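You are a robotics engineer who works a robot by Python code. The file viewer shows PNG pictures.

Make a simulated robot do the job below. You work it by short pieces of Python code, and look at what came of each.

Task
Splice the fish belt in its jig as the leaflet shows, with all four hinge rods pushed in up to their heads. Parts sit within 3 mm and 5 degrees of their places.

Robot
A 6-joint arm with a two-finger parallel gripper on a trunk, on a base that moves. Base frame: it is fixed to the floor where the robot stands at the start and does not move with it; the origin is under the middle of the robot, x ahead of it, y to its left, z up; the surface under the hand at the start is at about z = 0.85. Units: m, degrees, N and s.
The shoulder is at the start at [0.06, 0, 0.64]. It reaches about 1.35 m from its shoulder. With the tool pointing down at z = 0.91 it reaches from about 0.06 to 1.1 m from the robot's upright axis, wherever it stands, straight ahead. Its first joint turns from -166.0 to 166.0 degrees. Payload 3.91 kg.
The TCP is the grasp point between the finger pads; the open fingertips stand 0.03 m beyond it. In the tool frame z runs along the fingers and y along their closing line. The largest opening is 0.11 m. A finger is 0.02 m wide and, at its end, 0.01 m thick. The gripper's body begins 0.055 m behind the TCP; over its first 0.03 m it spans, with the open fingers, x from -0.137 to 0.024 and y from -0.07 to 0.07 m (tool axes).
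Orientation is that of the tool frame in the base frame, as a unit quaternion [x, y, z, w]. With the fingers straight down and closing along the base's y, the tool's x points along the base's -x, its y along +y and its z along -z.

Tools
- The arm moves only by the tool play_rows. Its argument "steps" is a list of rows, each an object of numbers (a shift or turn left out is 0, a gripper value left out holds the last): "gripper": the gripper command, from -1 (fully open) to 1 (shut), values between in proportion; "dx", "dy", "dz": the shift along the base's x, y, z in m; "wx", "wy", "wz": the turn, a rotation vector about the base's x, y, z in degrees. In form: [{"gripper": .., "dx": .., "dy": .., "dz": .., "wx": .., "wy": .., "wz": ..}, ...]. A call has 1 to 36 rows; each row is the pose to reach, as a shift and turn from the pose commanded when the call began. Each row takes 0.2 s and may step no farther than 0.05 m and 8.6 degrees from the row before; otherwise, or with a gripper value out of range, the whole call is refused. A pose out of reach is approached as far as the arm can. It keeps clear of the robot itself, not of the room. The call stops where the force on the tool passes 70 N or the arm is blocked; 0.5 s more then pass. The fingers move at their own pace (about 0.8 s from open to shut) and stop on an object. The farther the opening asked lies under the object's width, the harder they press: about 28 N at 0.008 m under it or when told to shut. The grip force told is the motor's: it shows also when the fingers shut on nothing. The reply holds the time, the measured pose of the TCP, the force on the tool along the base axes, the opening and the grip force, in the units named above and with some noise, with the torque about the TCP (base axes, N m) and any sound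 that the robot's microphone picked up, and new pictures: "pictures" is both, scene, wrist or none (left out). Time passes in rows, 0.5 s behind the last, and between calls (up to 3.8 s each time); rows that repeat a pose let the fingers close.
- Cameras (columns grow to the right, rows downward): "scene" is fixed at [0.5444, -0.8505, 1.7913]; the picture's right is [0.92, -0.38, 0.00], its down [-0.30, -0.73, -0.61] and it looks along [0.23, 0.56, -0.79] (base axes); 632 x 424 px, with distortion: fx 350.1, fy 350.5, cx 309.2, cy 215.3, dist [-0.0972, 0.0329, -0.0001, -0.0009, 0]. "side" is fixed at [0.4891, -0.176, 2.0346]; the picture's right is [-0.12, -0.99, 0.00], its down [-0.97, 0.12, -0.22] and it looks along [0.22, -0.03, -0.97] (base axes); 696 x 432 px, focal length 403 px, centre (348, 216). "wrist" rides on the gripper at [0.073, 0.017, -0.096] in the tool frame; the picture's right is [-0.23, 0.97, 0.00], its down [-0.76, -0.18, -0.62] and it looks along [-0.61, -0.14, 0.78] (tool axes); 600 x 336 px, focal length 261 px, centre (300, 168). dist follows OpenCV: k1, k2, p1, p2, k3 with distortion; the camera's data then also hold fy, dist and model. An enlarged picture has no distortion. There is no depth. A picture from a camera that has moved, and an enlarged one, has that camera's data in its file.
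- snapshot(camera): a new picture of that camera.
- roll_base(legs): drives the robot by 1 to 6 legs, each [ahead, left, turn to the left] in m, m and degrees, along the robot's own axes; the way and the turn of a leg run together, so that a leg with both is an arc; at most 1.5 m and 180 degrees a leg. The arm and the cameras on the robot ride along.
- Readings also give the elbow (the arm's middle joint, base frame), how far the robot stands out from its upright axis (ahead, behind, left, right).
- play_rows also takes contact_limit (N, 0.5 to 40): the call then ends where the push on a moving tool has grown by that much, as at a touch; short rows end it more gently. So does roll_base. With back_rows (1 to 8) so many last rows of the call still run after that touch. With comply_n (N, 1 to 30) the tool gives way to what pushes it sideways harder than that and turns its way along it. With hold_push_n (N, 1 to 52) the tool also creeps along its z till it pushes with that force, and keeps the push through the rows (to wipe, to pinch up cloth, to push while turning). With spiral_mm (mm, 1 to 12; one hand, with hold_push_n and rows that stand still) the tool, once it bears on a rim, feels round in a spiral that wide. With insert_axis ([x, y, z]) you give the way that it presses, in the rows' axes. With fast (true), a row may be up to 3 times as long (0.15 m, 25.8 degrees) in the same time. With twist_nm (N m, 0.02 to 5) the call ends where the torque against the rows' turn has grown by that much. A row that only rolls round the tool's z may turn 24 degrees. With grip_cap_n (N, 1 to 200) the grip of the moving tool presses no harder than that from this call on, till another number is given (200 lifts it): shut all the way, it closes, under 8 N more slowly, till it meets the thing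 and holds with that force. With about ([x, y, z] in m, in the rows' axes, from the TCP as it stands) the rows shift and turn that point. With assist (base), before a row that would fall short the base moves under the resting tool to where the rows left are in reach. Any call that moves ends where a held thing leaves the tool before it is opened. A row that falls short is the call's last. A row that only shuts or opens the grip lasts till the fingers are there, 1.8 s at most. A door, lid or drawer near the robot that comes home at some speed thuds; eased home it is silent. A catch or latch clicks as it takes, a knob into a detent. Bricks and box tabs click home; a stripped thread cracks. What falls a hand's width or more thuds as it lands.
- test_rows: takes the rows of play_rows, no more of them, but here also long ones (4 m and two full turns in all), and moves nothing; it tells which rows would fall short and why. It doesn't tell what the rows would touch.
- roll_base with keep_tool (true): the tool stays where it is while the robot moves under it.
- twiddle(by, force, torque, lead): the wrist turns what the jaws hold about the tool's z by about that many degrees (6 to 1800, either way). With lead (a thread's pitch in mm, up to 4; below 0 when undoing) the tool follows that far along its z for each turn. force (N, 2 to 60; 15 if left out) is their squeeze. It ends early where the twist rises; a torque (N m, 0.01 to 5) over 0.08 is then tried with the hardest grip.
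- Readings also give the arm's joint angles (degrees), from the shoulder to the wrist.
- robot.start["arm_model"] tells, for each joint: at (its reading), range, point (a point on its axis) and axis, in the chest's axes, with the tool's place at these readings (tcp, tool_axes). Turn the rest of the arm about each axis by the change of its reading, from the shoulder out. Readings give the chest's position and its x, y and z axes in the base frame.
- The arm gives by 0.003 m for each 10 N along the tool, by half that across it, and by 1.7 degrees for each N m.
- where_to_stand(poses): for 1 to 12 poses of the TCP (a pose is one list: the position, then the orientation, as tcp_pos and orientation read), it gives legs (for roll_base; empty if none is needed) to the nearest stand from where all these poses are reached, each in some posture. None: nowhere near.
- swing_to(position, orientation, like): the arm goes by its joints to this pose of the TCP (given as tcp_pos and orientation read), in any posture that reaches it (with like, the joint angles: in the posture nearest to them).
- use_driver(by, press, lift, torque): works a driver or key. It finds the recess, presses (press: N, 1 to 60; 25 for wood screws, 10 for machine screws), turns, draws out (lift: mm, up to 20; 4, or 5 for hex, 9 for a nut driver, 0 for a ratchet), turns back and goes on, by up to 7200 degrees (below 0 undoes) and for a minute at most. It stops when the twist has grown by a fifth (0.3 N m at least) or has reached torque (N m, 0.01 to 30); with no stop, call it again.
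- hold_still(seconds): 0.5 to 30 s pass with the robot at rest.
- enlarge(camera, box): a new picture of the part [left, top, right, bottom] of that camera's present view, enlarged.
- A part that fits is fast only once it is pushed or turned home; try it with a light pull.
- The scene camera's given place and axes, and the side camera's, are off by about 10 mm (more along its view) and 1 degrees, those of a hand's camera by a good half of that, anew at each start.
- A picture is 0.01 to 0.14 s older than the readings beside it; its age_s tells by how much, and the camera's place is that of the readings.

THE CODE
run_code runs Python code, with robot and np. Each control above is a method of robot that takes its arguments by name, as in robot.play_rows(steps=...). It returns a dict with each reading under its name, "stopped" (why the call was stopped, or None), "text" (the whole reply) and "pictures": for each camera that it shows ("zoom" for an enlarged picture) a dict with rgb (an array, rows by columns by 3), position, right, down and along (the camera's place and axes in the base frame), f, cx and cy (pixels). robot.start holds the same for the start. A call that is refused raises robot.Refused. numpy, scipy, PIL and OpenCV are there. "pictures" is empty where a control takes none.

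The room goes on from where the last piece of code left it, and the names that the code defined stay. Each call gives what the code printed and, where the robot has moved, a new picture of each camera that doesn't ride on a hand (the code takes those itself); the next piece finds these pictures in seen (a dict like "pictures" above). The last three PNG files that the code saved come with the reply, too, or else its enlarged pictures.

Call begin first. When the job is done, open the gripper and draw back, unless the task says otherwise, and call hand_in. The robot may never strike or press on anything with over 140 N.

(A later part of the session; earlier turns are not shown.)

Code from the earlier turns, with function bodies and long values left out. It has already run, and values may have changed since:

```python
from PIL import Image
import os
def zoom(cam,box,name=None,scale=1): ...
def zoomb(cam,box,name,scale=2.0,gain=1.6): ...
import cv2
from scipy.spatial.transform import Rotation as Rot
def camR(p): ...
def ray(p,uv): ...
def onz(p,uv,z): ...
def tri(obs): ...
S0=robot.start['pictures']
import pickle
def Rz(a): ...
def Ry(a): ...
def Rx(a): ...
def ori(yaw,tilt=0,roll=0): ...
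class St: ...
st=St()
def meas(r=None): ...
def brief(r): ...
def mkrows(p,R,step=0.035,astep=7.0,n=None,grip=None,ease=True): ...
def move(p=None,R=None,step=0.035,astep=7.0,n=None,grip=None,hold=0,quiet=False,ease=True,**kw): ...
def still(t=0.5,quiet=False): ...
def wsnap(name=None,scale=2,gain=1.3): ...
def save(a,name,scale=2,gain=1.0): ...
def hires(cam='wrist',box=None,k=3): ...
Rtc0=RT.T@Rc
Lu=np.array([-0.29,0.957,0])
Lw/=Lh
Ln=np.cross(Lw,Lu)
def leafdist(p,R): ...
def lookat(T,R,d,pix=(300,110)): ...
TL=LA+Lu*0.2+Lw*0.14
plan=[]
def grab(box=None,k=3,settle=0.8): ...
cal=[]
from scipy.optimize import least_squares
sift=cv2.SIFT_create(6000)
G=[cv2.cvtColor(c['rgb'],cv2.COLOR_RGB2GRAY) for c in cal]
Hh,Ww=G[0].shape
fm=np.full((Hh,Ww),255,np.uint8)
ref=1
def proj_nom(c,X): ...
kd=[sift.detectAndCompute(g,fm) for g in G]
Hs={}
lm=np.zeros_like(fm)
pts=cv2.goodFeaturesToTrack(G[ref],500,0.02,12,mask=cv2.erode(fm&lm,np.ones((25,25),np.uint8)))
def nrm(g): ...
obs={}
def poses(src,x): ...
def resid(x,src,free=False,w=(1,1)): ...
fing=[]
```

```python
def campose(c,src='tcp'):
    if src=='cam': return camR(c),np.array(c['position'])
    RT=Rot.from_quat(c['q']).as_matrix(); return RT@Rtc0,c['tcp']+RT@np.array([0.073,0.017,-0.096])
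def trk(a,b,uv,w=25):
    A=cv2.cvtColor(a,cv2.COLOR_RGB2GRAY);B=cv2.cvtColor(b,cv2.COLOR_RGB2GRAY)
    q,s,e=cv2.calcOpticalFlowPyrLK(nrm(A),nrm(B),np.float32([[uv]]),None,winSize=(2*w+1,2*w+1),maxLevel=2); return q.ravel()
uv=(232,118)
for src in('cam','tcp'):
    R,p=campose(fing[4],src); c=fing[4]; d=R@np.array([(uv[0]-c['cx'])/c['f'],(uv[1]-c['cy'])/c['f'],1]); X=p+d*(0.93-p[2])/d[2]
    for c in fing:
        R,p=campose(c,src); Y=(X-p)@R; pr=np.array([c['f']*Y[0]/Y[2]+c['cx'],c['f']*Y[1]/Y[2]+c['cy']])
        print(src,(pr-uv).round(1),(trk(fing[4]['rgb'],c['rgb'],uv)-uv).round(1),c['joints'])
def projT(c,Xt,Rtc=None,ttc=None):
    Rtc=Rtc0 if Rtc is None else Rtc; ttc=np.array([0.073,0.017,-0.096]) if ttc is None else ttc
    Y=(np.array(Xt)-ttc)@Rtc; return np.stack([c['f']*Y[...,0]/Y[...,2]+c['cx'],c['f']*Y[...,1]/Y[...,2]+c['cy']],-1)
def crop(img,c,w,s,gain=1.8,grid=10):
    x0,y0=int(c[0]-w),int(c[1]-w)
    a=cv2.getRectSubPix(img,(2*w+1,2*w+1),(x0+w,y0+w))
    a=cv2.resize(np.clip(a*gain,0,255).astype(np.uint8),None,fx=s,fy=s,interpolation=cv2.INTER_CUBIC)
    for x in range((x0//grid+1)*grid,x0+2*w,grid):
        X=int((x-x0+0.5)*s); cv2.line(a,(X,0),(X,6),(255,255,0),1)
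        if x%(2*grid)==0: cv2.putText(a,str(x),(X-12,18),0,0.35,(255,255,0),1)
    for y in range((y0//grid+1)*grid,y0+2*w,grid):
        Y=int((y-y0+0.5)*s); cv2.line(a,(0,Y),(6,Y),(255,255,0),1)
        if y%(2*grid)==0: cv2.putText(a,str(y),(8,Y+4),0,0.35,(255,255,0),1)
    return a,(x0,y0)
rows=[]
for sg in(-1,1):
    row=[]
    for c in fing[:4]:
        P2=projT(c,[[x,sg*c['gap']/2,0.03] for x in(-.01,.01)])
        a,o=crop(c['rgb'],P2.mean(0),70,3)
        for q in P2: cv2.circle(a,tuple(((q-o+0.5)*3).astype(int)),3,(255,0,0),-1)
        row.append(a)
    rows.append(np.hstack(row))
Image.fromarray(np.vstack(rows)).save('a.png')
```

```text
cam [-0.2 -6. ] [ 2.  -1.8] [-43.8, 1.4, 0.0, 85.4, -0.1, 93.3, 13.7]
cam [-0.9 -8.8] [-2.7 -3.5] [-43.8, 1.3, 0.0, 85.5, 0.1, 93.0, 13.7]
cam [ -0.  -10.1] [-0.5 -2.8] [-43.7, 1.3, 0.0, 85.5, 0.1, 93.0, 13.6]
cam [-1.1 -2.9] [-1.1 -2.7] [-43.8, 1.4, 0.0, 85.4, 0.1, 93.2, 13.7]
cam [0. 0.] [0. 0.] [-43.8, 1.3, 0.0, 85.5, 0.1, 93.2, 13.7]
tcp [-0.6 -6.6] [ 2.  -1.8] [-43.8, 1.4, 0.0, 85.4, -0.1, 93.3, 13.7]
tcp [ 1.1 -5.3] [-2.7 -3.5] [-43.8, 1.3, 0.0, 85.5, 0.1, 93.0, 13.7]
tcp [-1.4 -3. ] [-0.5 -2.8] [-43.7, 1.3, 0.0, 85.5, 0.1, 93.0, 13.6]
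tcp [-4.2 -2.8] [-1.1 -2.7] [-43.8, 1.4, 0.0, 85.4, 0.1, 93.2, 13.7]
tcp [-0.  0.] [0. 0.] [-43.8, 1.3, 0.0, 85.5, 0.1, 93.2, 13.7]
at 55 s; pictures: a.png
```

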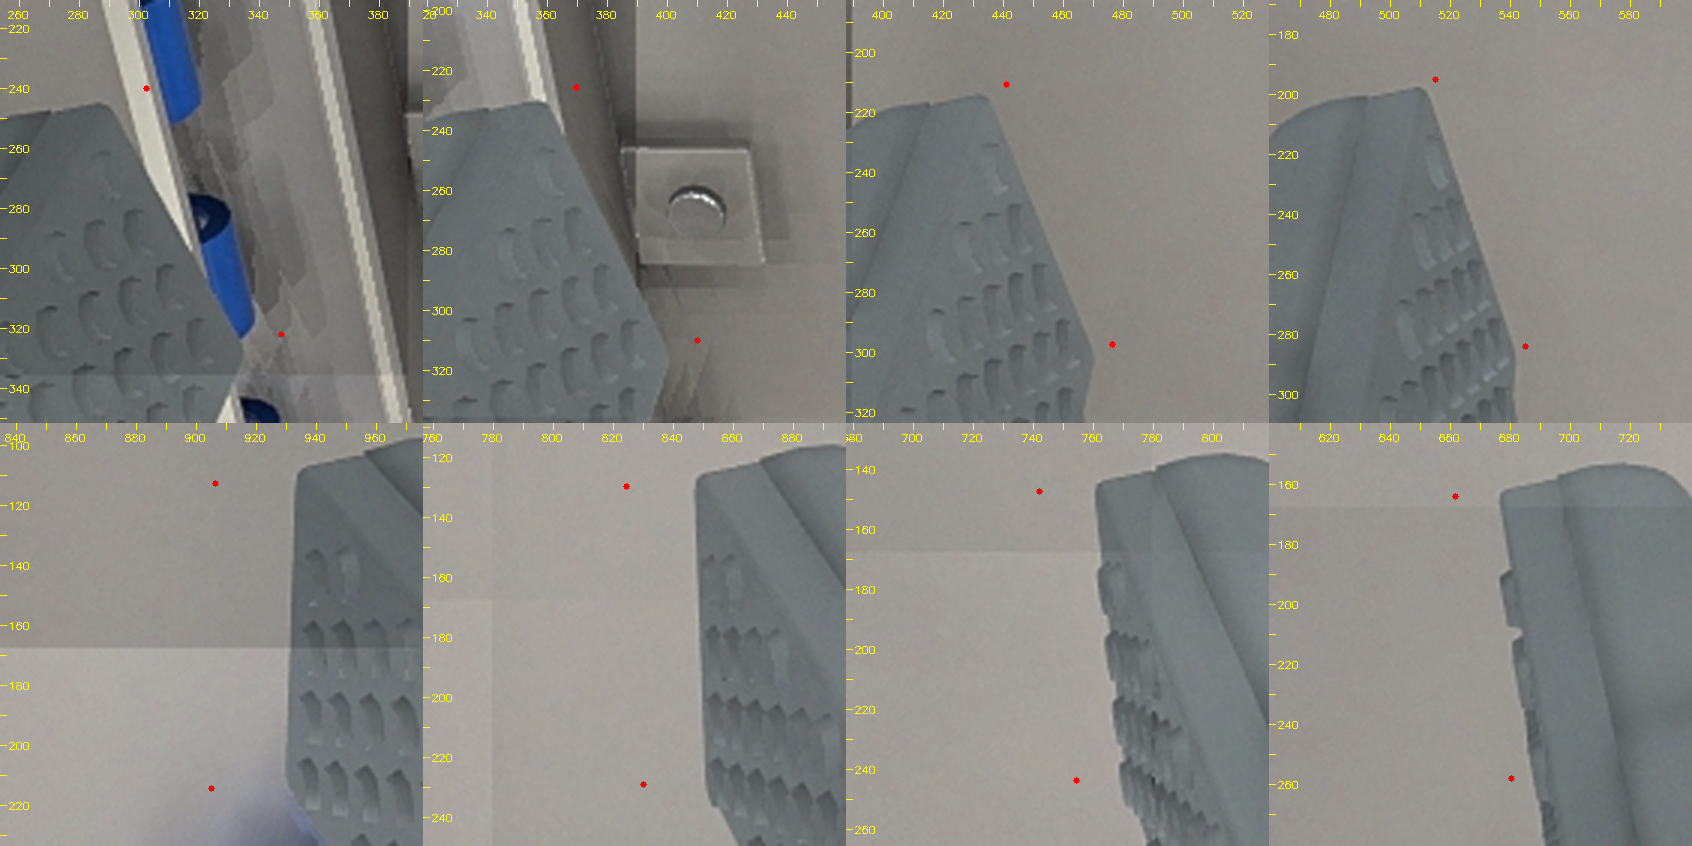

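```python
fobs=[(0,-1,1,(290,244.3)),(1,-1,1,(360.3,229.7)),(2,-1,1,(434.7,213.7)),(3,-1,1,(511,197)),
      (0,-1,-1,(335,327)),(1,-1,-1,(401,315)),(2,-1,-1,(470.5,301)),(3,-1,-1,(542,288)),
      (0,1,1,(933.3,107.2)),(1,1,1,(847.7,125.7)),(2,1,1,(760.7,144.3)),(3,1,1,(675.7,162.5)),(0,1,-1,(930,213)),(1,1,-1,(850.5,228))]
t0n=np.array([0.073,0.017,-0.096])
def fres(x,e):
    Rtc=Rtc0@Rot.from_rotvec(x[:3]).as_matrix(); ttc=t0n+Rtc0@x[3:6]
    return np.concatenate([projT(fing[i],[sx*(0.01+e[0]),sy*(fing[i]['gap']/2+e[1]),0.03+e[2]],Rtc,ttc)-uv for i,sy,sx,uv in fobs])
def poses(src,x):
    out=[]
    for c in cal:
        RT=Rot.from_quat(c['q']).as_matrix(); R1,p1=RT@Rtc0,c['tcp']+RT@t0n
        R2,p2=camR(c),np.array(c['position'])
        a={'tcp':0,'cam':1,'mix':0.35}[src]
        Rn=R1@Rot.from_rotvec(a*Rot.from_matrix(R1.T@R2).as_rotvec()).as_matrix(); pn=p1+a*(p2-p1)
        out.append((Rn@Rot.from_rotvec(x[:3]).as_matrix(),pn+Rn@x[3:6]))
    return out
for src in('tcp','mix','cam'):
    def tot(y):
        x=y[3:]; e=y[:3]
        return np.r_[resid(x,src,True,(0.6,0.8)),fres(x,e)/0.7,e/np.array([0.001,0.001,0.0007]),x[9]/0.0005]
    s=least_squares(tot,np.zeros(3+64),x_scale=0.01)
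    x=s.x[3:]; print(src,s.cost,s.x[:3]*1000,np.degrees(x[:3]),x[3:6]*1000,x[6:10]); print(fres(x,s.x[:3]).round(1))
    d=x[10:].reshape(-1,6); print(np.degrees(d[:,:3]).std(0),d[:,3:].std(0)*1000)
    if src=='mix': xm=x.copy()
```

```text
tcp 38.69784922637858 [-0.2819  0.9447  0.1429] [0.3734 0.1245 0.0774] [-1.2457 -0.2807  6.6943] [ 0.0027  0.0307 -0.0166  0.0001]
[-0.5  0.1 -0.6 -0.3 -0.4 -0.1  0.6  0.2  0.9  0.7  0.3  0.   0.   0.5  0.1 -0.4  0.   0.4 -0.6  0.3 -0.2  0.   0.3 -0.2 -0.1 -0.8  0.5 -0.5]
[0.0299 0.0622 0.0625] [0.2568 0.5197 0.2843]
mix 32.894307802468646 [-0.2803  0.9416  0.249 ] [0.3658 0.148  0.067 ] [-1.3024 -0.3661  6.7816] [ 0.0023  0.0307 -0.016   0.    ]
[-0.6 -0.  -0.6 -0.3 -0.4 -0.1  0.6  0.2  0.9  0.7  0.2 -0.   0.   0.5  0.1 -0.4  0.1  0.5 -0.6  0.3 -0.1  0.1  0.3 -0.2 -0.1 -0.7  0.5 -0.4]
[0.0293 0.045  0.0337] [0.2859 0.3455 0.2625]
cam 35.02757280843453 [-0.2771  0.9359  0.4476] [0.3514 0.1918 0.0477] [-1.408  -0.5259  6.9451] [ 0.0015  0.0309 -0.015   0.    ]
[-0.7 -0.2 -0.6 -0.5 -0.4 -0.2  0.7  0.1  0.8  0.6  0.2 -0.1 -0.   0.5  0.1 -0.4  0.1  0.7 -0.6  0.5 -0.1  0.1  0.4 -0.2 -0.2 -0.5  0.4 -0.3]
[0.0493 0.0349 0.0393] [0.3709 0.3552 0.4242]
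at 55 s; pictures: none, as the robot has not moved
```

```python
dRc=Rot.from_rotvec(xm[:3]).as_matrix(); dtc=xm[3:6].copy()
Rtc=Rtc0@dRc; ttc=t0n+Rtc0@dtc
print(Rtc,ttc)
def fix(c):
    RT=Rot.from_quat(c['q']).as_matrix(); R1,p1=RT@Rtc0,c['tcp']+RT@t0n
    R2,p2=camR(c),np.array(c['position']); a=0.4
    Rn=R1@Rot.from_rotvec(a*Rot.from_matrix(R1.T@R2).as_rotvec()).as_matrix(); pn=p1+a*(p2-p1)
    c['R']=Rn@dRc; c['p']=pn+Rn@dtc; return c
def proj(c,X):
    Y=(np.array(X)-c['p'])@c['R']; return np.stack([c['f']*Y[...,0]/Y[...,2]+c['cx'],c['f']*Y[...,1]/Y[...,2]+c['cy']],-1)
def ray(c,uv):
    d=c['R']@np.array([(uv[0]-c['cx'])/c['f'],(uv[1]-c['cy'])/c['f'],1]); return c['p'],d/np.linalg.norm(d)
def look(box=None,k=3,settle=0.8): return fix(grab(box,k,settle))
for c in cal+fing: fix(c)
J0=np.array([0.925,-0.215,0.89])
jv=[]
move([0.78,-0.15,1.10],ori(20,0),quiet=True)
for yaw,tilt,roll,d,T in [(29,0,0,0.29,J0+[-0.02,0,0]),(29,35,0,0.26,J0+[-0.07,-0.02,0]),]:
    R=ori(yaw,tilt,roll); p=lookat(T,R,d,(300,100)); print(p,leafdist(p,R))
    move(p,R); jv.append(look([0,0,600,260]))
save(jv[0]['rgb'],'a.png',1,1.4); save(jv[1]['rgb'],'b.png',1,1.4)
```

```text
[[-0.2261 -0.7647 -0.6033]
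 [ 0.9741 -0.1788 -0.1385]
 [-0.0019 -0.619   0.7854]] [ 0.0695  0.0148 -0.0905]
[ 0.8622 -0.2249  1.0586] (np.float64(0.18676829140083043), np.float64(1.0286165751969754))
t=59.1 p=[ 0.8631 -0.2244  1.0579] err_mm=[ 0.9  0.5 -0.7] erot=[0.05 0.25 0.07] F=[0.5, -0.6, -0.3] T=[-0.01, -0.02, 0.03] gap=0.1098 gf=0.0
[ 0.7579 -0.2782  0.9883] (np.float64(0.3239437744820486), np.float64(0.9579767111378497))
t=61.6 p=[ 0.7578 -0.2783  0.9881] err_mm=[-0.1 -0.1 -0.2] erot=[0.   0.   0.27] F=[-1.4, -0.4, 0.3] T=[0.01, -0.05, -0.01] gap=0.1098 gf=0.0
at 62 s; pictures: scene, side, a.png, b.png
```

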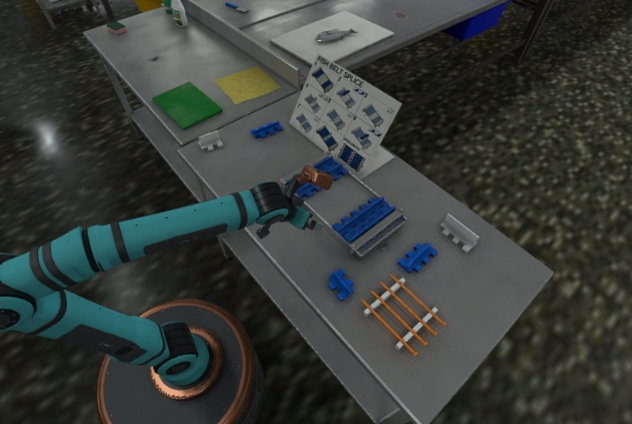

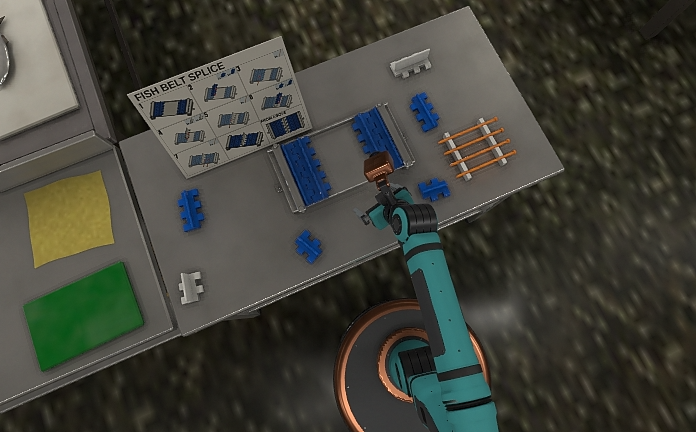

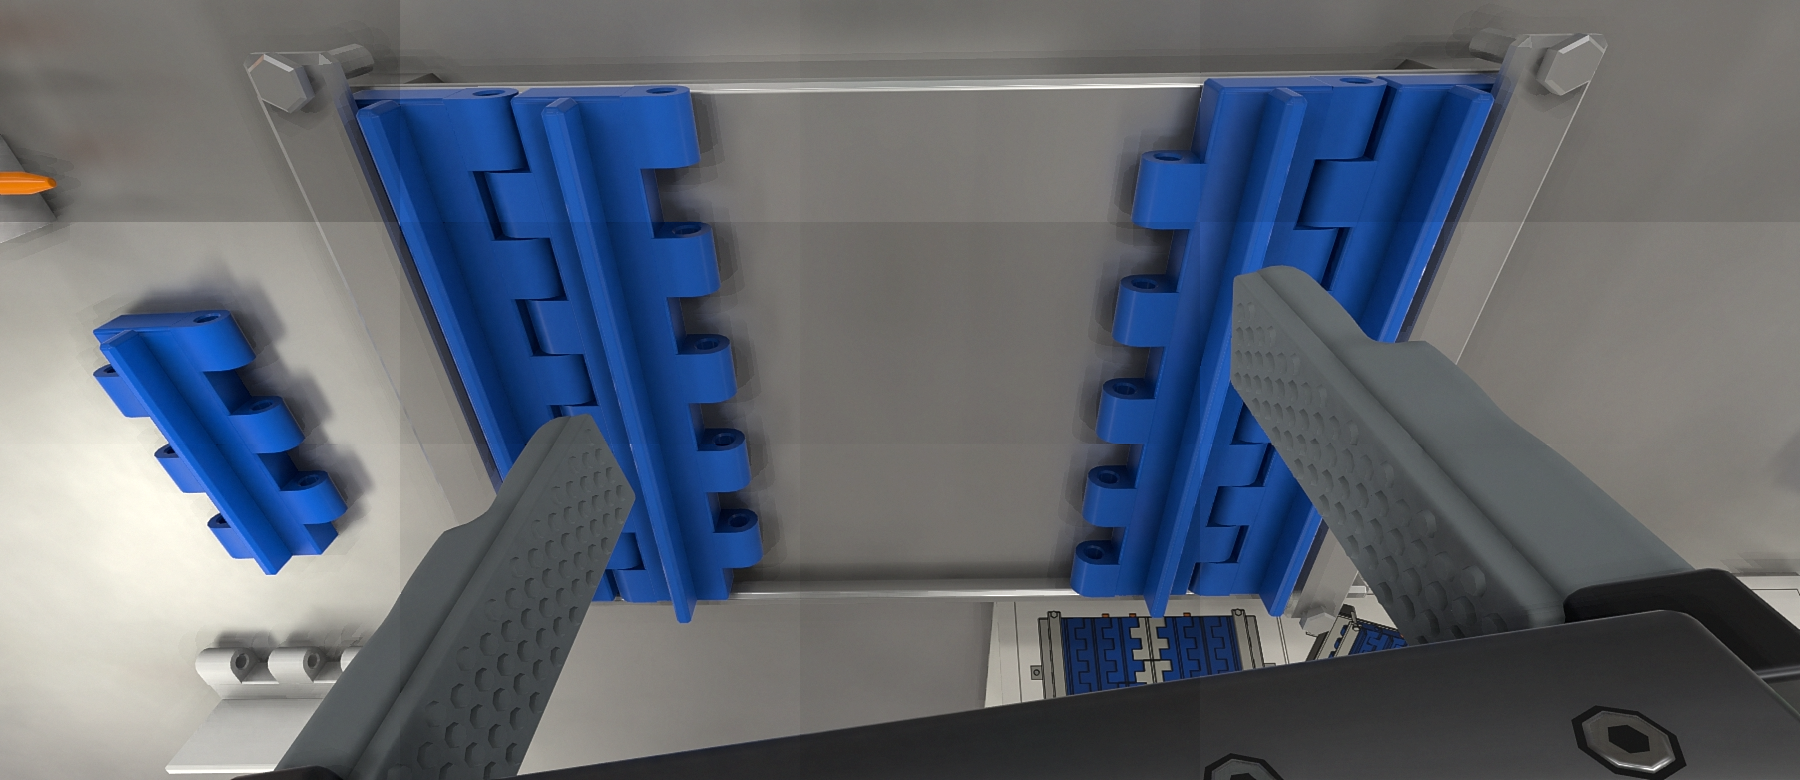

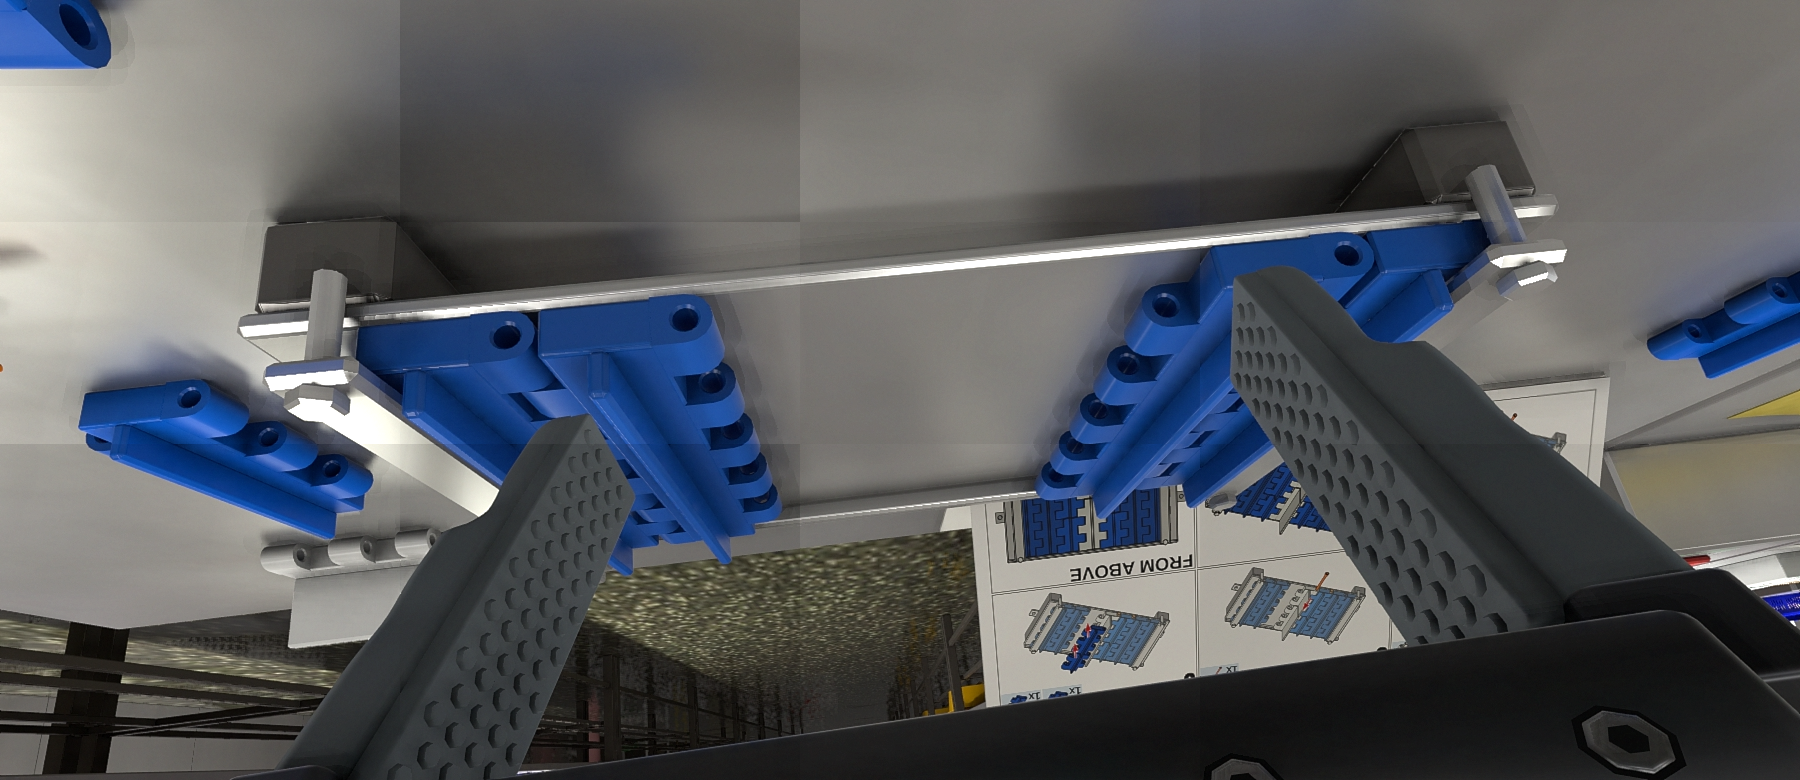

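```python
A_,B_=jv
pp={'R1':((664,91),(685,319)),'R2':((686,230),(713,381)),'R3':((707,344),(734,432)),'R4':((725,439),(751,472)),'R5':((740,520),(762,502)),
'L1':((1167,157),(1165,305)),'L2':((1144,284),(1126,364)),'L3':((1124,389),(1097,410)),'L4':((1108,477),(1073,447)),'L5':((1094,552),(1053,475)),
'RR':((493,93),(507,336)),'LL':((1357,81),(1347,252)),'ribRn':((555,110),(599,398)),'ribRf':((683,621),(724,563)),'ribLf':((1157,616),(1101,517)),'cornerRtop':((516,99),(541,357)),'boltR':((277,86),(314,412)),'boltL':((1572,67),(1528,283))}
W={}
for k_,(a,b) in pp.items():
    X,e=tri([(A_,a),(B_,b)]); W[k_]=X
d=(W['R5']-W['R1'])+(W['L5']-W['L1']); th=np.degrees(np.arctan2(d[1],d[0])); d2=W['LL']-W['RR']; print(th,np.degrees(np.arctan2(d2[1],d2[0]))-90)
for k_,(a,b) in pp.items():
    X,e=tri([(A_,a),(B_,b)]); print(k_,X,(Rz(th).T@(X-W['R1'])*1000).round(1),e)
print(onz(B_,(267,226),0.85),onz(B_,(1505,122),0.85))
c=hires('wrist',[150,70,260,130],5.4); save(c['rgb'],'a.png',2,1.6)
c=hires('wrist',[340,70,440,170],5.4); save(c['rgb'],'b.png',2,1.6)
```

```text
16.674296165360992 16.56938330034808
R1 [ 0.8578 -0.2981  0.8978] [0. 0. 0.] [0.94, 0.94]
R2 [ 0.8961 -0.2869  0.8976] [39.9 -0.3 -0.2] [0.35, 0.35]
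R3 [ 0.9332 -0.2753  0.8996] [78.8  0.2  1.8] [0.56, 0.56]
R4 [ 0.9691 -0.2636  0.9021] [116.6   1.1   4.3] [0.74, 0.74]
R5 [ 1.0062 -0.2526  0.9029] [155.2   1.    5.1] [1.26, 1.26]
L1 [ 0.8341 -0.1496  0.8975] [ 19.9 149.   -0.3] [0.3, 0.3]
L2 [ 0.8725 -0.1382  0.8977] [ 59.9 148.9  -0.1] [0.59, 0.59]
L3 [ 0.9104 -0.1271  0.8983] [ 99.4 148.7   0.5] [0.54, 0.54]
L4 [ 0.9478 -0.1164  0.8993] [138.4 148.2   1.5] [0.89, 0.89]
L5 [ 0.9861 -0.1051  0.8988] [178.3 148.    1. ] [1.26, 1.26]
RR [ 0.8718 -0.3455  0.8977] [ -0.2 -49.5  -0.1] [1.07, 1.07]
LL [ 0.8008 -0.1068  0.8969] [  0.3 199.6  -0.9] [0.45, 0.45]
ribRn [ 0.8649 -0.3213  0.9197] [  0.2 -24.3  21.9] [1.26, 1.26]
ribRf [ 1.0526 -0.2664  0.9198] [195.7 -25.6  22. ] [0.94, 0.94]
ribLf [ 0.9958 -0.0757  0.9194] [196.  173.5  21.6] [0.59, 0.59]
cornerRtop [ 0.8693 -0.3365  0.9053] [  0.1 -40.1   7.5] [1.15, 1.15]
boltR [ 0.8792 -0.3916  0.9186] [ -6.4 -95.8  20.8] [1.0, 1.0]
boltL [ 0.7817 -0.0654  0.9171] [ -6.1 244.7  19.3] [0.03, 0.03]
[ 0.8972 -0.415   0.85  ] [ 0.7845 -0.0355  0.85  ]
at 62 s; pictures: a.png, b.png
```

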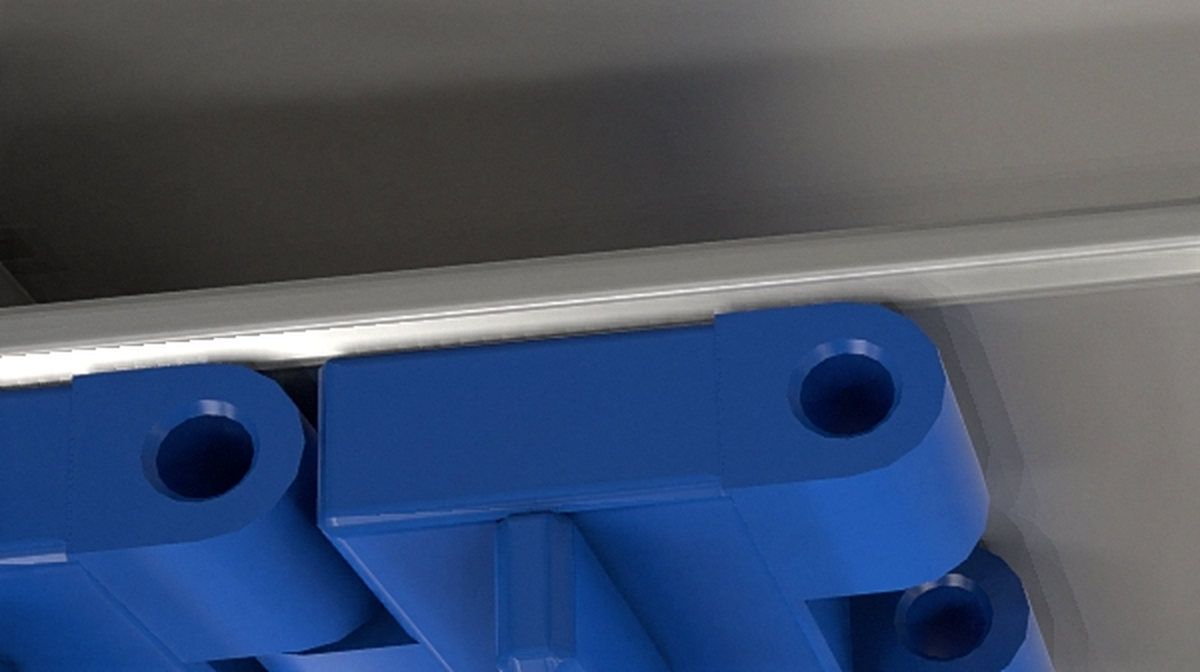

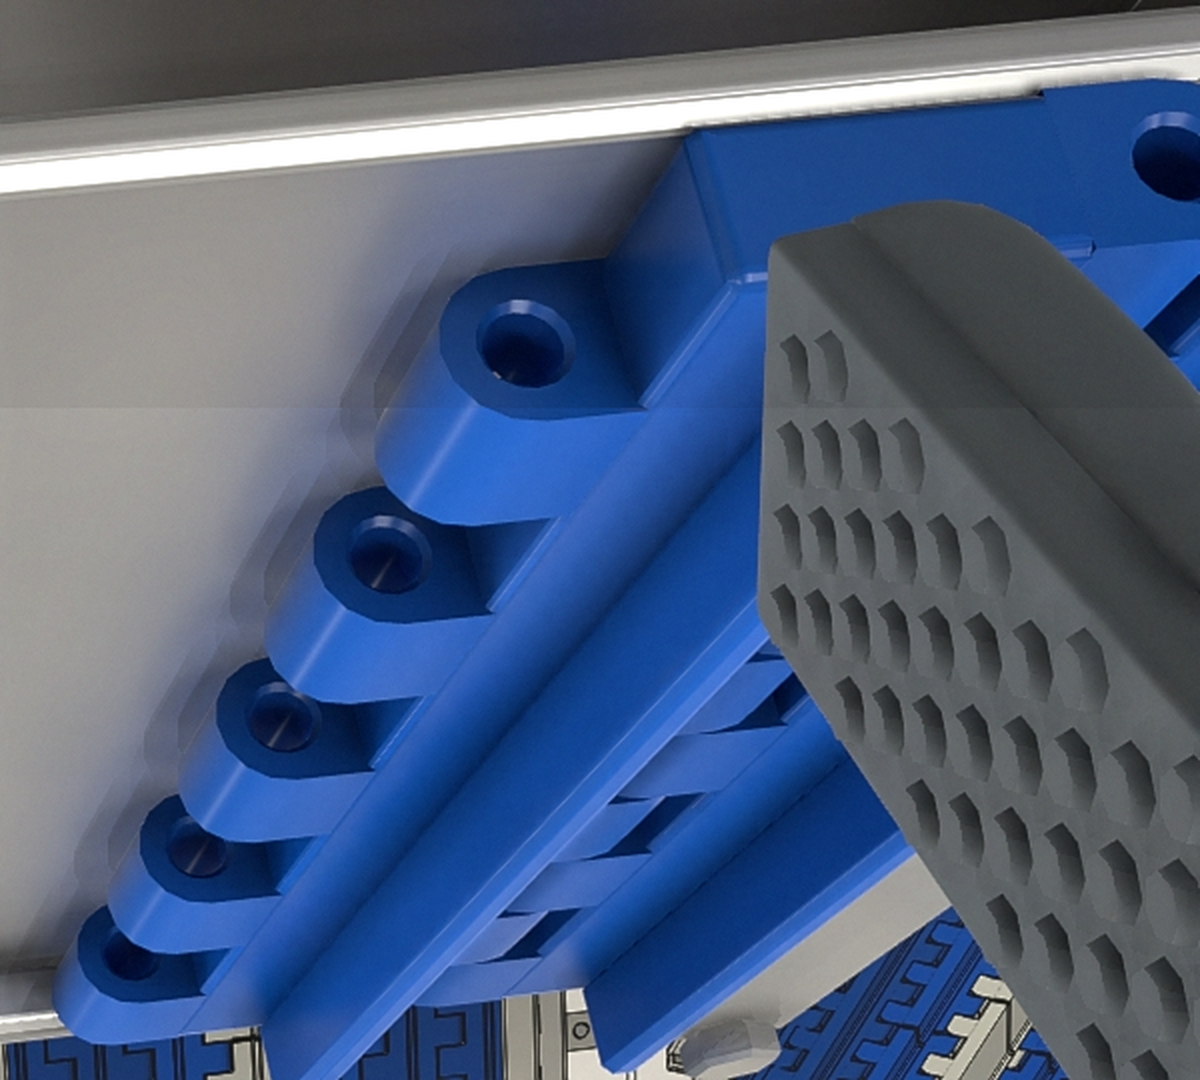

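```python
src=r'''
import numpy as np, cv2
from scipy.spatial.transform import Rotation as Rot
from scipy.optimize import least_squares
from scipy.ndimage import map_coordinates
SH=dict(g=0.5,r=8.0,b=15.0,rh=22.0,rt=2.5,ri=2.0,hr=4.0,wh=48.0,wt=2.5,e=0.5)
def boxp(x0,x1,y0,y1,z0,z1):
    return np.array([[1,0,0,x1],[-1,0,0,-x0],[0,1,0,y1],[0,-1,0,-y0],[0,0,1,z1],[0,0,-1,-z0]],float)
def seg(a,b,n):
    a=np.array(a,float);b=np.array(b,float); t=((np.arange(n)+0.5)/n*0.8+0.1)[:,None]
    d=b-a; return a+t*d, np.tile(d/np.linalg.norm(d),(n,1))
def module_prims(n,white,S):
    L=40*n; r=S['r']; g=S['g']; e=S['e']
    rh,rt=(S['wh'],S['wt']) if white else (S['rh'],S['rt'])
    P=[boxp(-L/2+e,L/2-e,-S['b'],S['b'],-r,r),boxp(-L/2+S['ri'],L/2-S['ri'],-rt,rt,0,rh)]
    for i in range(n):
        for s in(1,-1):
            x0=-L/2+40*i+(0 if s>0 else 20)+g; x1=x0+20-2*g
            pl=[[1,0,0,x1],[-1,0,0,-x0],[0,-s,0,-S['b']+1]]
            for a in np.radians(np.arange(-90,91,22.5)): pl.append([0,s*np.cos(a),np.sin(a),25*np.cos(a)+r*0.985])
            P.append(np.array(pl))
    return P
def module_edges(n,white,S,cam):
    # cam: camera position in the module frame (mm). fixed number of samples
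    L=40*n; r=S['r']; g=S['g']; b=S['b']; e=S['e']; E=[]
    rh,rt=(S['wh'],S['wt']) if white else (S['rh'],S['rt'])
    for i in range(n):
        for s in(1,-1):
            x0=-L/2+40*i+(0 if s>0 else 20)+g; x1=x0+20-2*g
            a=np.radians(np.linspace(-80,80,9))
            for x in(x0,x1):
                E.append((np.c_[np.full(9,x),s*(25+r*np.cos(a)),r*np.sin(a)],np.c_[np.zeros(9),-s*np.sin(a),np.cos(a)]))
                for z in(r,-r): E.append(seg([x,s*b,z],[x,s*25,z],4))
            v=np.array([cam[1]-s*25,cam[2]]); D=np.linalg.norm(v); a0=np.arctan2(v[1],v[0]); da=np.arccos(min(r/D,1))
            for aa in(a0+da,a0-da):
                y,z=s*25+r*np.cos(aa),r*np.sin(aa)
                E.append(seg([x0,y,z],[x1,y,z],6))
            xa=x0+(20 if s>0 else -20)
            for z in(r,-r): E.append(seg([xa+1,s*b,z],[xa+18,s*b,z],4))
    for s in(1,-1):
        x=s*(L/2-e)
        for z in(r,-r): E.append(seg([x,-b,z],[x,b,z],8))
        E.append(seg([x,s*b,-r],[x,s*b,r],5))
        x=s*(L/2-S['ri'])
        E.append(seg([-L/2+3,s*rt,rh],[L/2-3,s*rt,rh],5*n))
        E.append(seg([x,-rt,rh],[x,rt,rh],2))
        for s2 in(1,-1): E.append(seg([x,s2*rt,r],[x,s2*rt,rh],8 if white else 4))
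    return np.vstack([e_[0] for e_ in E]),np.vstack([e_[1] for e_ in E])
def blocked(cam,X,prims,eps=0.25):
    out=np.zeros(len(X),bool); D=X-cam
    for P in prims:
        num=(P[:,3]-eps-P[:,:3]@cam)[None,:]; den=D@P[:,:3].T
        with np.errstate(divide='ignore',invalid='ignore'): t=num/den
        t0=np.where(den<0,t,-np.inf).max(1); t1=np.where(den>0,t,np.inf).min(1)
        out|=(np.maximum(t0,0)<np.minimum(t1,1.0))
    return out
def gripper_prims(gap):
    P=[boxp(-26,26,-75,75,-120,-54)]
    for s in(1,-1):
        a,b=sorted([s*(gap/2-0.3),s*(gap/2+13)]); P.append(boxp(-11.5,11.5,a,b,-60,32))
        a,b=sorted([s*(gap/2-0.3),s*(gap/2+19)]); P.append(boxp(-12,12,a,b,-60,11))
    return P
def feat(c):
    if 'feat' not in c:
        a=cv2.GaussianBlur(c['rgb'].astype(np.float32),(0,0),0.8); c['feat']=np.log(a+12)
    return c['feat']
def search(c,uv,nv,w):
    F=feat(c); t=np.arange(-w-1,w+1.01,0.5)
    xy=uv[:,None,:]+t[None,:,None]*nv[:,None,:]; tv=np.c_[-nv[:,1],nv[:,0]]
    V=0
    for o in(-1.5,0,1.5):
        q=xy+o*tv[:,None,:]
        V=V+np.stack([map_coordinates(F[...,k],[q[...,1],q[...,0]],order=1,mode='nearest') for k in range(3)],-1)/3
    V=np.sqrt(np.exp(V))
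    Gm=np.linalg.norm(V[:,4:]-V[:,:-4],axis=2); tt=t[2:-2]
    pk=np.zeros_like(Gm,bool); pk[:,1:-1]=(Gm[:,1:-1]>=Gm[:,:-2])&(Gm[:,1:-1]>Gm[:,2:])
    sc=np.where(pk,np.minimum(Gm,2.0)**0.7*np.exp(-0.5*(tt/(0.8*w))**2),0)
    j=np.clip(sc.argmax(1),1,len(tt)-2); ii=np.arange(len(j))
    a,b,d=Gm[ii,j-1],Gm[ii,j],Gm[ii,j+1]
    off=tt[j]+0.5*np.clip(0.5*(a-d)/(a-2*b+d-1e-9),-0.5,0.5)
    return off,np.where(sc.max(1)>0,b,0)
def pj(c,R,p,X):
    Y=(X-p)@R; return np.stack([c['f']*Y[...,0]/Y[...,2]+c['cx'],c['f']*Y[...,1]/Y[...,2]+c['cy']],-1)
def fit(scene,x0,views,ws=(12,8,5,3,3),prior=None,verbose=True,Rtc=None,ttc=None,thr=0.3):
    """scene(x,vi)->(camR,camp[mm],mods,S); mods: list of dict(n,white,R,p[mm],use)"""
    x=np.array(x0,float)
    def pts(x,vi):
        R,p,mods,S=scene(x,vi); Xs=[];Ts=[]
        for m in mods:
            if not m.get('use',True): continue
            X,T=(m['edges'] if 'edges' in m else (lambda cam:module_edges(m['n'],m['white'],S,cam)))((p-m['p'])@m['R'])
            Xs.append(X@m['R'].T+m['p']); Ts.append(T@m['R'].T)
        return R,p,mods,S,np.vstack(Xs),np.vstack(Ts)
    for w in ws:
        data=[]
        for vi,c in enumerate(views):
            R,p,mods,S,X,T=pts(x,vi)
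            hid=((X-p)@R)[:,2]<20
            for m in mods: hid|=blocked((p-m['p'])@m['R'],(X-m['p'])@m['R'],m['prims'] if 'prims' in m else module_prims(m['n'],m['white'],S))
            if c.get('cam')=='wrist':
                Xt=((X-p)@R)@Rtc.T+ttc*1000; hid|=blocked(ttc*1000,Xt,gripper_prims(c['gap']*1000),0)
            uv=pj(c,R,p,X); H,W=c['rgb'].shape[:2]
            tv=pj(c,R,p,X+0.1*T)-uv; ln=np.linalg.norm(tv,axis=1); tv/=ln[:,None]+1e-12; nv=np.c_[-tv[:,1],tv[:,0]]
            hid|=(uv[:,0]<w+3)|(uv[:,1]<w+3)|(uv[:,0]>W-w-4)|(uv[:,1]>H-w-4)|(ln<0.2*0.1*c['f']/np.linalg.norm(X-p,axis=1))
            idx=np.where(~hid)[0]
            off,sg=search(c,uv[idx],nv[idx],w); ok=sg>thr
            idx=idx[ok]; data.append((idx,uv[idx]+off[ok,None]*nv[idx],nv[idx],np.sqrt(np.minimum(sg[ok],2.0)/2.0)))
            c['_vis']=uv[~hid]
        def res(x):
            out=[]
            for vi,c in enumerate(views):
                R,p,mods,S,X,T=pts(x,vi); idx,q,nv,wt=data[vi]
                out.append(((pj(c,R,p,X[idx])-q)*nv).sum(1)*wt)
            if prior is not None:
                out.append(np.repeat(prior(x),25)/5)
            return np.concatenate(out)
        s=least_squares(res,x,loss='cauchy',f_scale=max(0.7,w/4),max_nfev=15,diff_step=None); x=s.x
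    n=sum(len(d[0]) for d in data); r_=s.fun[:n]
    try: sd=np.sqrt(np.diag(np.linalg.inv(s.jac.T@s.jac+1e-9*np.eye(len(x)))))
    except Exception: sd=None
    if verbose: print('fit n',n,'of',sum(len(c['_vis']) for c in views),'med',np.median(np.abs(r_)).round(2),'inl',(np.abs(r_)<1.2).mean().round(2))
    for vi,c in enumerate(views):
        R,p,mods,S,X,T=pts(x,vi); c['_uv']=pj(c,R,p,X[data[vi][0]])
    return x,sd
def overlay(c,gain=1.4,s=1,pad=60,key='_vis'):
    a=np.clip(c['rgb']*gain,0,255).astype(np.uint8); uv=c[key]
    x0,y0=np.maximum(uv.min(0)-pad,0).astype(int); x1,y1=(uv.max(0)+pad).astype(int)
    a=cv2.resize(a[y0:y1,x0:x1],None,fx=s,fy=s,interpolation=cv2.INTER_CUBIC)
    for q in uv: cv2.circle(a,tuple(np.round(((q-[x0,y0]+0.5)*s-0.5)*16).astype(int)),16,(255,60,0),-1,cv2.LINE_AA,4)
    return a
'''
open('fitlib.py','w').write(src)
import importlib,sys
sys.path.insert(0,os.getcwd())
import fitlib as FL; importlib.reload(FL)
def rv(v): return Rot.from_rotvec(np.radians(v)).as_matrix()
JR=Rz(16.6); Jp=W['R1']*1000+JR@np.array([-0.5,74.6,0]); Jp[2]=897.7
keys=['g','r','b','rh','rt','ri','e']
def belts(R,p): return [dict(n=5,white=False,R=R,p=p+R@np.array([100,y,0])) for y in(100,-100)]+[dict(n=5,white=False,R=R,p=p+R@np.array([100,y,0]),use=False) for y in(150,-150)]
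def mk(views):
    def scene(x,vi):
        S=dict(FL.SH); S.update({k:FL.SH[k]+x[4+i] for i,k in enumerate(keys)})
        R=Rz(x[3])@JR; p=Jp+x[:3]; d=x[12+6*vi:18+6*vi]; c=views[vi]
        ms=belts(R,p); ms[0]['p']=ms[0]['p']+R[:,1]*x[11]/2; ms[1]['p']=ms[1]['p']-R[:,1]*x[11]/2
        return rv(d[:3]/10)@c['R'],c['p']*1000+d[3:],ms,S
    return scene
x,sd=FL.fit(mk(jv),np.zeros(12+6*len(jv)),jv,prior=lambda x:np.r_[x[4:12]/2,x[12:]*3],Rtc=Rtc,ttc=ttc)
print(x[:4],{k:round(FL.SH[k]+x[4+i],2) for i,k in enumerate(keys)},x[11]); print(x[12:].reshape(-1,6))
Image.fromarray(FL.overlay(jv[0],1.5,2)).save('a.png'); Image.fromarray(FL.overlay(jv[1],1.5,2)).save('b.png')
```

```text
fit n 1319 of 1332 med 0.28 inl 0.93
[-0.0541 -0.1448 -0.591   0.0765] {'g': np.float64(0.37), 'r': np.float64(7.79), 'b': np.float64(16.42), 'rh': np.float64(20.71), 'rt': np.float64(2.98), 'ri': np.float64(0.98), 'e': np.float64(0.73)} -0.09382879220411965
[[ 0.0872 -0.0572  0.0077  0.0882 -0.4259  0.3041]
 [-0.1987  0.5474  0.0972 -0.0882  0.4259 -0.3041]]
at 62 s; pictures: b.png
```

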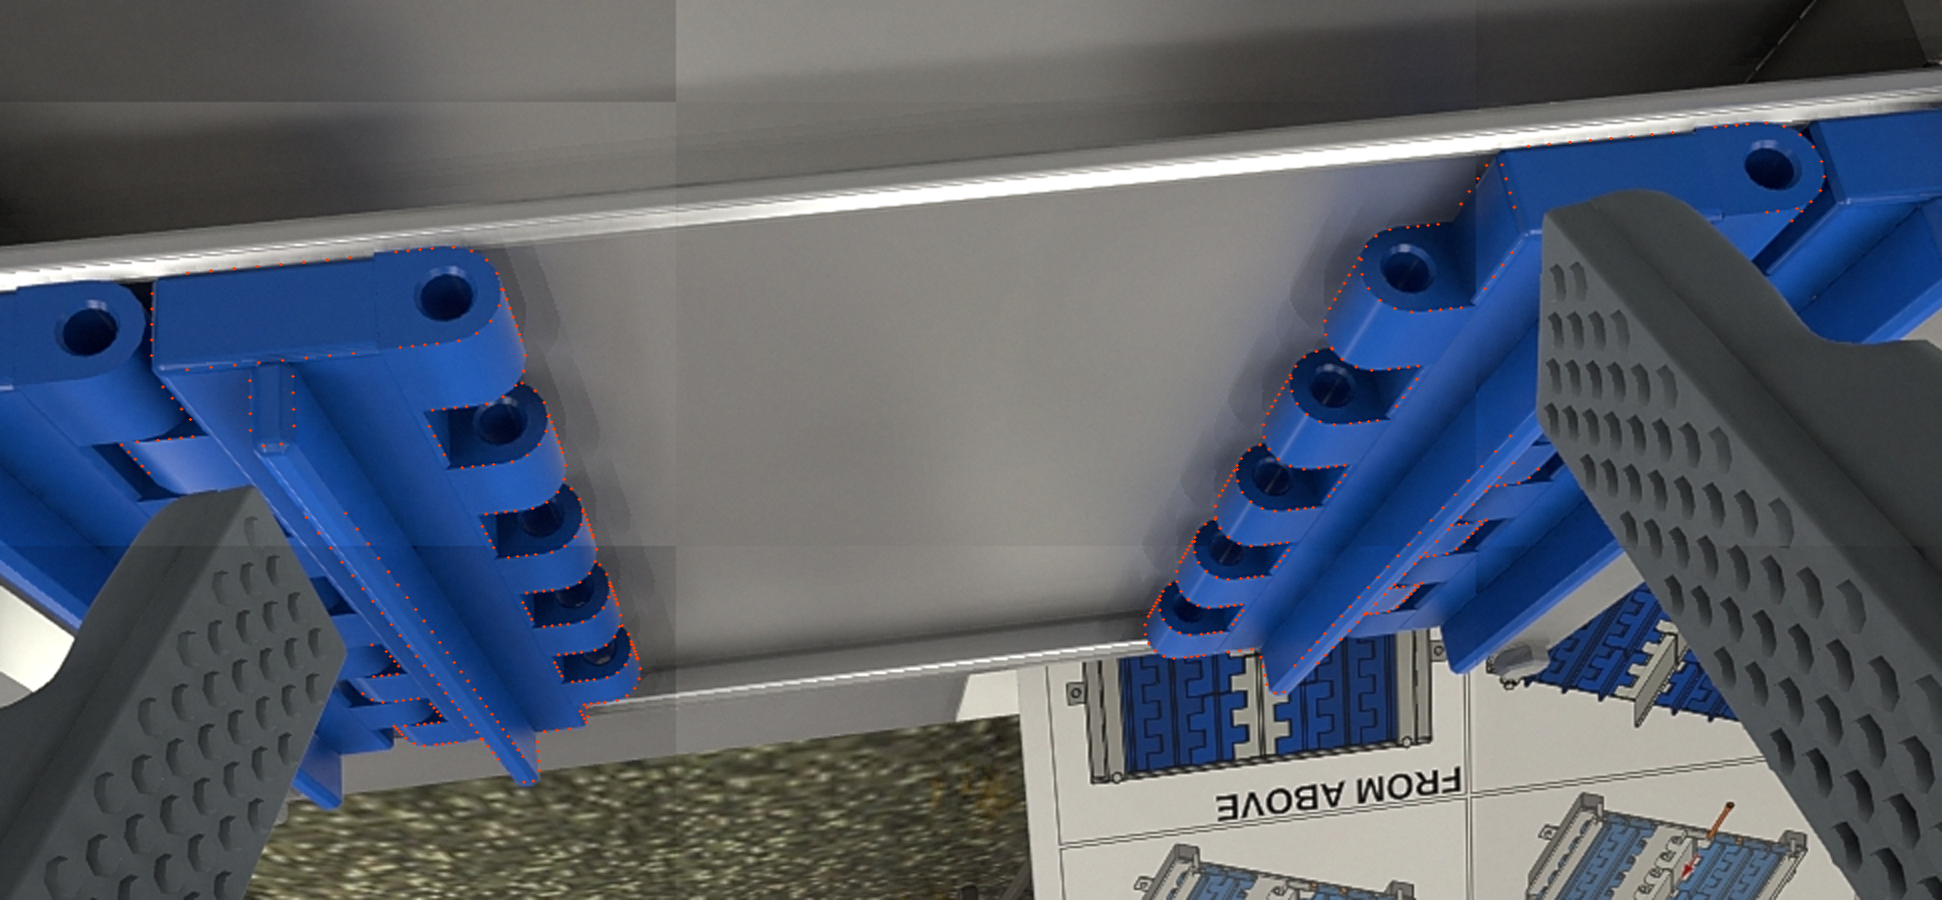

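```python
JR=Rz(x[3])@JR; Jp=Jp+x[:3]; JY=np.degrees(np.arctan2(JR[1,0],JR[0,0]))
FL.SH.update(g=0.38,r=7.85,b=16.45,rh=21.0,rt=2.9,ri=1.0,e=0.7)
def toJ(X): return (np.array(X)*1000-Jp)@JR
def frJ(X): return (np.array(X,float)@JR.T+Jp)/1000
print(Jp,JY)
n=Ln+xm[6]*Lu+xm[7]*Lw; n/=np.linalg.norm(n); o=TL+xm[8]*Ln
def onplane(c,uv):
    p,d=ray(c,uv); return p+d*((o-p)@n)/(d@n)
Hc,Wc=cal[0]['rgb'].shape[:2]
def un(u,v): return (Wc-1-u,Hc-1-v)
cs={'TL':onplane(cal[3],un(645,26)),'BL':onplane(cal[3],un(562,510)),'BR':onplane(cal[1],un(513/0.4,209/0.4)),'R':onplane(cal[3],un(1404,100))}
for k_,v in cs.items(): print(k_,v,toJ(v).round(0))
Lu=np.cross(n,[0,0,1.]);Lu/=np.linalg.norm(Lu); Lu*=np.sign(Lu[1]); LA=cs['BR']; Lw=np.cross(Lu,n); Lw*=np.sign(Lw[2]); Ln=n; Lh=(cs['TL']-LA)@Lw; print(Lh,(cs['TL']-LA)@Lu)
for xj,yj,zj in[(160,50,42),(140,0,60),(160,-50,42),(160,50,100)]:
    print((xj,yj,zj),leafdist(frJ([xj,yj,zj]),ori(JY)),leafdist(frJ([xj,yj,zj]),ori(JY+180)))
zoomb('side',[330,130,440,240],'a.png',1.4)
```

```text
[ 835.9318 -226.8692  897.109 ] 16.676519566127283
TL [1.0765 0.3269 1.1145] [389. 461. 217.]
BL [0.9324 0.2817 0.853 ] [238. 459. -44.]
BR [ 1.0527 -0.1157  0.8547] [240.  44. -42.]
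R [ 1.1707 -0.0836  1.0663] [362.  41. 169.]
0.30004139371550187 0.4171112502898792
(160, 50, 42) (np.float64(0.0199472390373257), np.float64(0.9091089978757227)) (np.float64(0.05835378294256932), np.float64(0.9091089978757227))
(140, 0, 60) (np.float64(0.0462917276211416), np.float64(0.9271089978757228)) (np.float64(0.08811587836748942), np.float64(0.9271089978757228))
(160, -50, 42) (np.float64(0.03149123829889711), np.float64(0.9091089978757227)) (np.float64(0.0907839792158056), np.float64(0.9091089978757227))
(160, 50, 100) (np.float64(0.04894635309105945), np.float64(0.9671089978757228)) (np.float64(0.08735289699630315), np.float64(0.9671089978757228))
at 62 s; pictures: a.png
```

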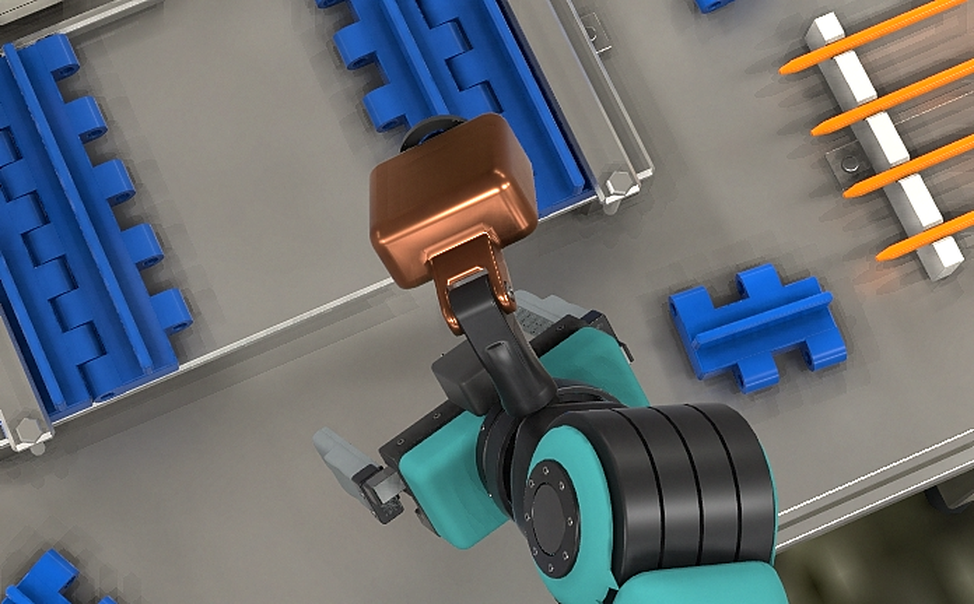

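```python
TR=cs['BR']+Lw*Lh
bolts={'NL':W['boltL'],'NR':W['boltR'],'FL':frJ([206,170,21]),'FR':frJ([206,-170,21])}
sidepts=[(cs['TL'],(127,95)),(TR,(281.5,36)),(cs['BL'],(162,179)),(cs['BR'],(311,126.5)),(bolts['FL'],(279.7,146)),(bolts['NL'],(302.7,209)),(bolts['FR'],(379,103.5)),(bolts['NR'],(408,164))]
def pnp(c,pl):
    c=dict(c); R0_=camR(c); p0=np.array(c['position'])
    def f(x):
        c['R']=R0_@rv(x[:3]); c['p']=p0+x[3:]/1000
        return np.r_[np.concatenate([proj(c,X)-uv for X,uv in pl]),x[:3]/1.0,x[3:]/10]
    s=least_squares(f,np.zeros(6)); print(s.x,f(s.x).round(1)); return c
cside=pnp(S0['side'],sidepts)
mods={'sA':dict(n=2,white=False,e=((300,234),(318,257))),'lA':dict(n=3,white=False,e=((188,190),(193,229))),
      'sB':dict(n=2,white=False,e=((422,191),(447,185))),'lB':dict(n=3,white=False,e=((421,95),(432,126))),
      'ws':dict(n=2,white=True,e=((188,272),(192,301))),'wl':dict(n=3,white=True,e=((394,64),(429,49)))}
for k_,m in mods.items():
    z=0.906 if m['white'] else 0.88
    a,b=[onz(cside,uv,z) for uv in m['e']]; d=a-b
    m['c']=(a+b)/2; m['c'][2]=0.858; m['yaw']=(np.degrees(np.arctan2(d[1],d[0]))+90)%180-90
    print(k_,m['c'],m['yaw'],np.linalg.norm(d))
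for a,b in [((444,136),(497,119)),((439,169),(515,153))]: print(onz(cside,a,0.885),onz(cside,b,0.885))
```

```text
[  0.1322   2.2474  -0.4279  10.5414  53.672  -13.9427] [-6.3 -3.7 -0.2 -0.9 18.7  0.4 -1.8  2.8 -7.3 -0.9 -2.8  1.1 -0.8  0.8  0.6  1.4  0.1  2.2 -0.4  1.1  5.4 -1.4]
sA [ 0.6851 -0.0789  0.858 ] 31.56200768966164 0.08425172938959749
lA [0.829  0.2477 0.858 ] 4.824263405016566 0.11781003361533711
sB [ 0.8137 -0.4674  0.858 ] -82.62190385895298 0.07872892027004635
lB [ 1.0664 -0.4855  0.858 ] 8.837655105313814 0.10947611322872562
ws [0.6073 0.2482 0.858 ] 5.659788598822104 0.07886088633656226
wl [ 1.242  -0.4613  0.858 ] -70.47156613339436 0.12658080333570673
[ 0.9734 -0.5236  0.885 ] [ 1.0122 -0.7     0.885 ]
[ 0.8696 -0.4896  0.885 ] [ 0.8951 -0.7322  0.885 ]
at 62 s; pictures: none, as the robot has not moved
```

```python
sidepts[0]=(cs['TL'],(126.7,94.3)); sidepts[1]=(TR,(281.1,36.1)); sidepts[2]=(cs['BL'],(187.4,178.7)); sidepts[3]=(cs['BR'],(312.2,126.8))
cside=pnp(S0['side'],sidepts)
for k_,m in mods.items():
    z=0.906 if m['white'] else 0.88
    a,b=[onz(cside,uv,z) for uv in m['e']]; d=a-b
    m['c']=(a+b)/2; m['c'][2]=0.858; m['yaw']=(np.degrees(np.arctan2(d[1],d[0]))+90)%180-90
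    print(k_,m['c'],m['yaw'],np.linalg.norm(d))
move([0.76,-0.2,1.05],ori(30,10),quiet=True)
m=mods['sA']
move(m['c']+[0,0,0.12]-Rz(m['yaw'])@[0.02,0,0],ori(m['yaw'],0),grip=-1)
c=look([130,0,470,224]); 
def showmod(c,m,name,s=1):
    R=Rz(m['yaw']); p=m['c']*1000; cam=(c['p']*1000-p)@R
    X,T=FL.module_edges(m['n'],m['white'],FL.SH,cam); X=X[~FL.blocked(cam,X,FL.module_prims(m['n'],m['white'],FL.SH))]
    c['_vis']=proj(c,(X@R.T+p)/1000); Image.fromarray(FL.overlay(c,1.4,s,100)).save(name)
showmod(c,m,'a.png',2)
```

```text
[-0.2812 -0.2953 -0.2655  3.8818  7.0451  2.2867] [ 0.9  0.3  0.5  0.6  0.4  0.2  0.1  1.8 -4.3 -1.4 -0.7 -0.7  0.9 -0.5  1.8 -0.5 -0.3 -0.3 -0.3  0.4  0.7  0.2]
sA [ 0.6787 -0.072   0.858 ] 31.928001111583896 0.08597097240340192
lA [0.8269 0.2662 0.858 ] 5.267985337470989 0.12136742951577842
sB [ 0.8074 -0.4611  0.858 ] -82.81448975542406 0.0777529849809936
lB [ 1.06   -0.4771  0.858 ] 9.139897738804365 0.10973806348337084
ws [0.5989 0.2644 0.858 ] 6.119020563851322 0.08130388482301167
wl [ 1.2359 -0.4529  0.858 ] -71.36942947383113 0.12412791611558865
t=66.0 p=[ 0.6622 -0.0837  0.9779] err_mm=[ 0.4 -1.1 -0.1] erot=[0.08 0.14 0.12] F=[0.6, 0.1, -0.5] T=[-0.01, 0.01, -0.01] gap=0.1098 gf=0.1
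at 67 s; pictures: scene, side, a.png
```

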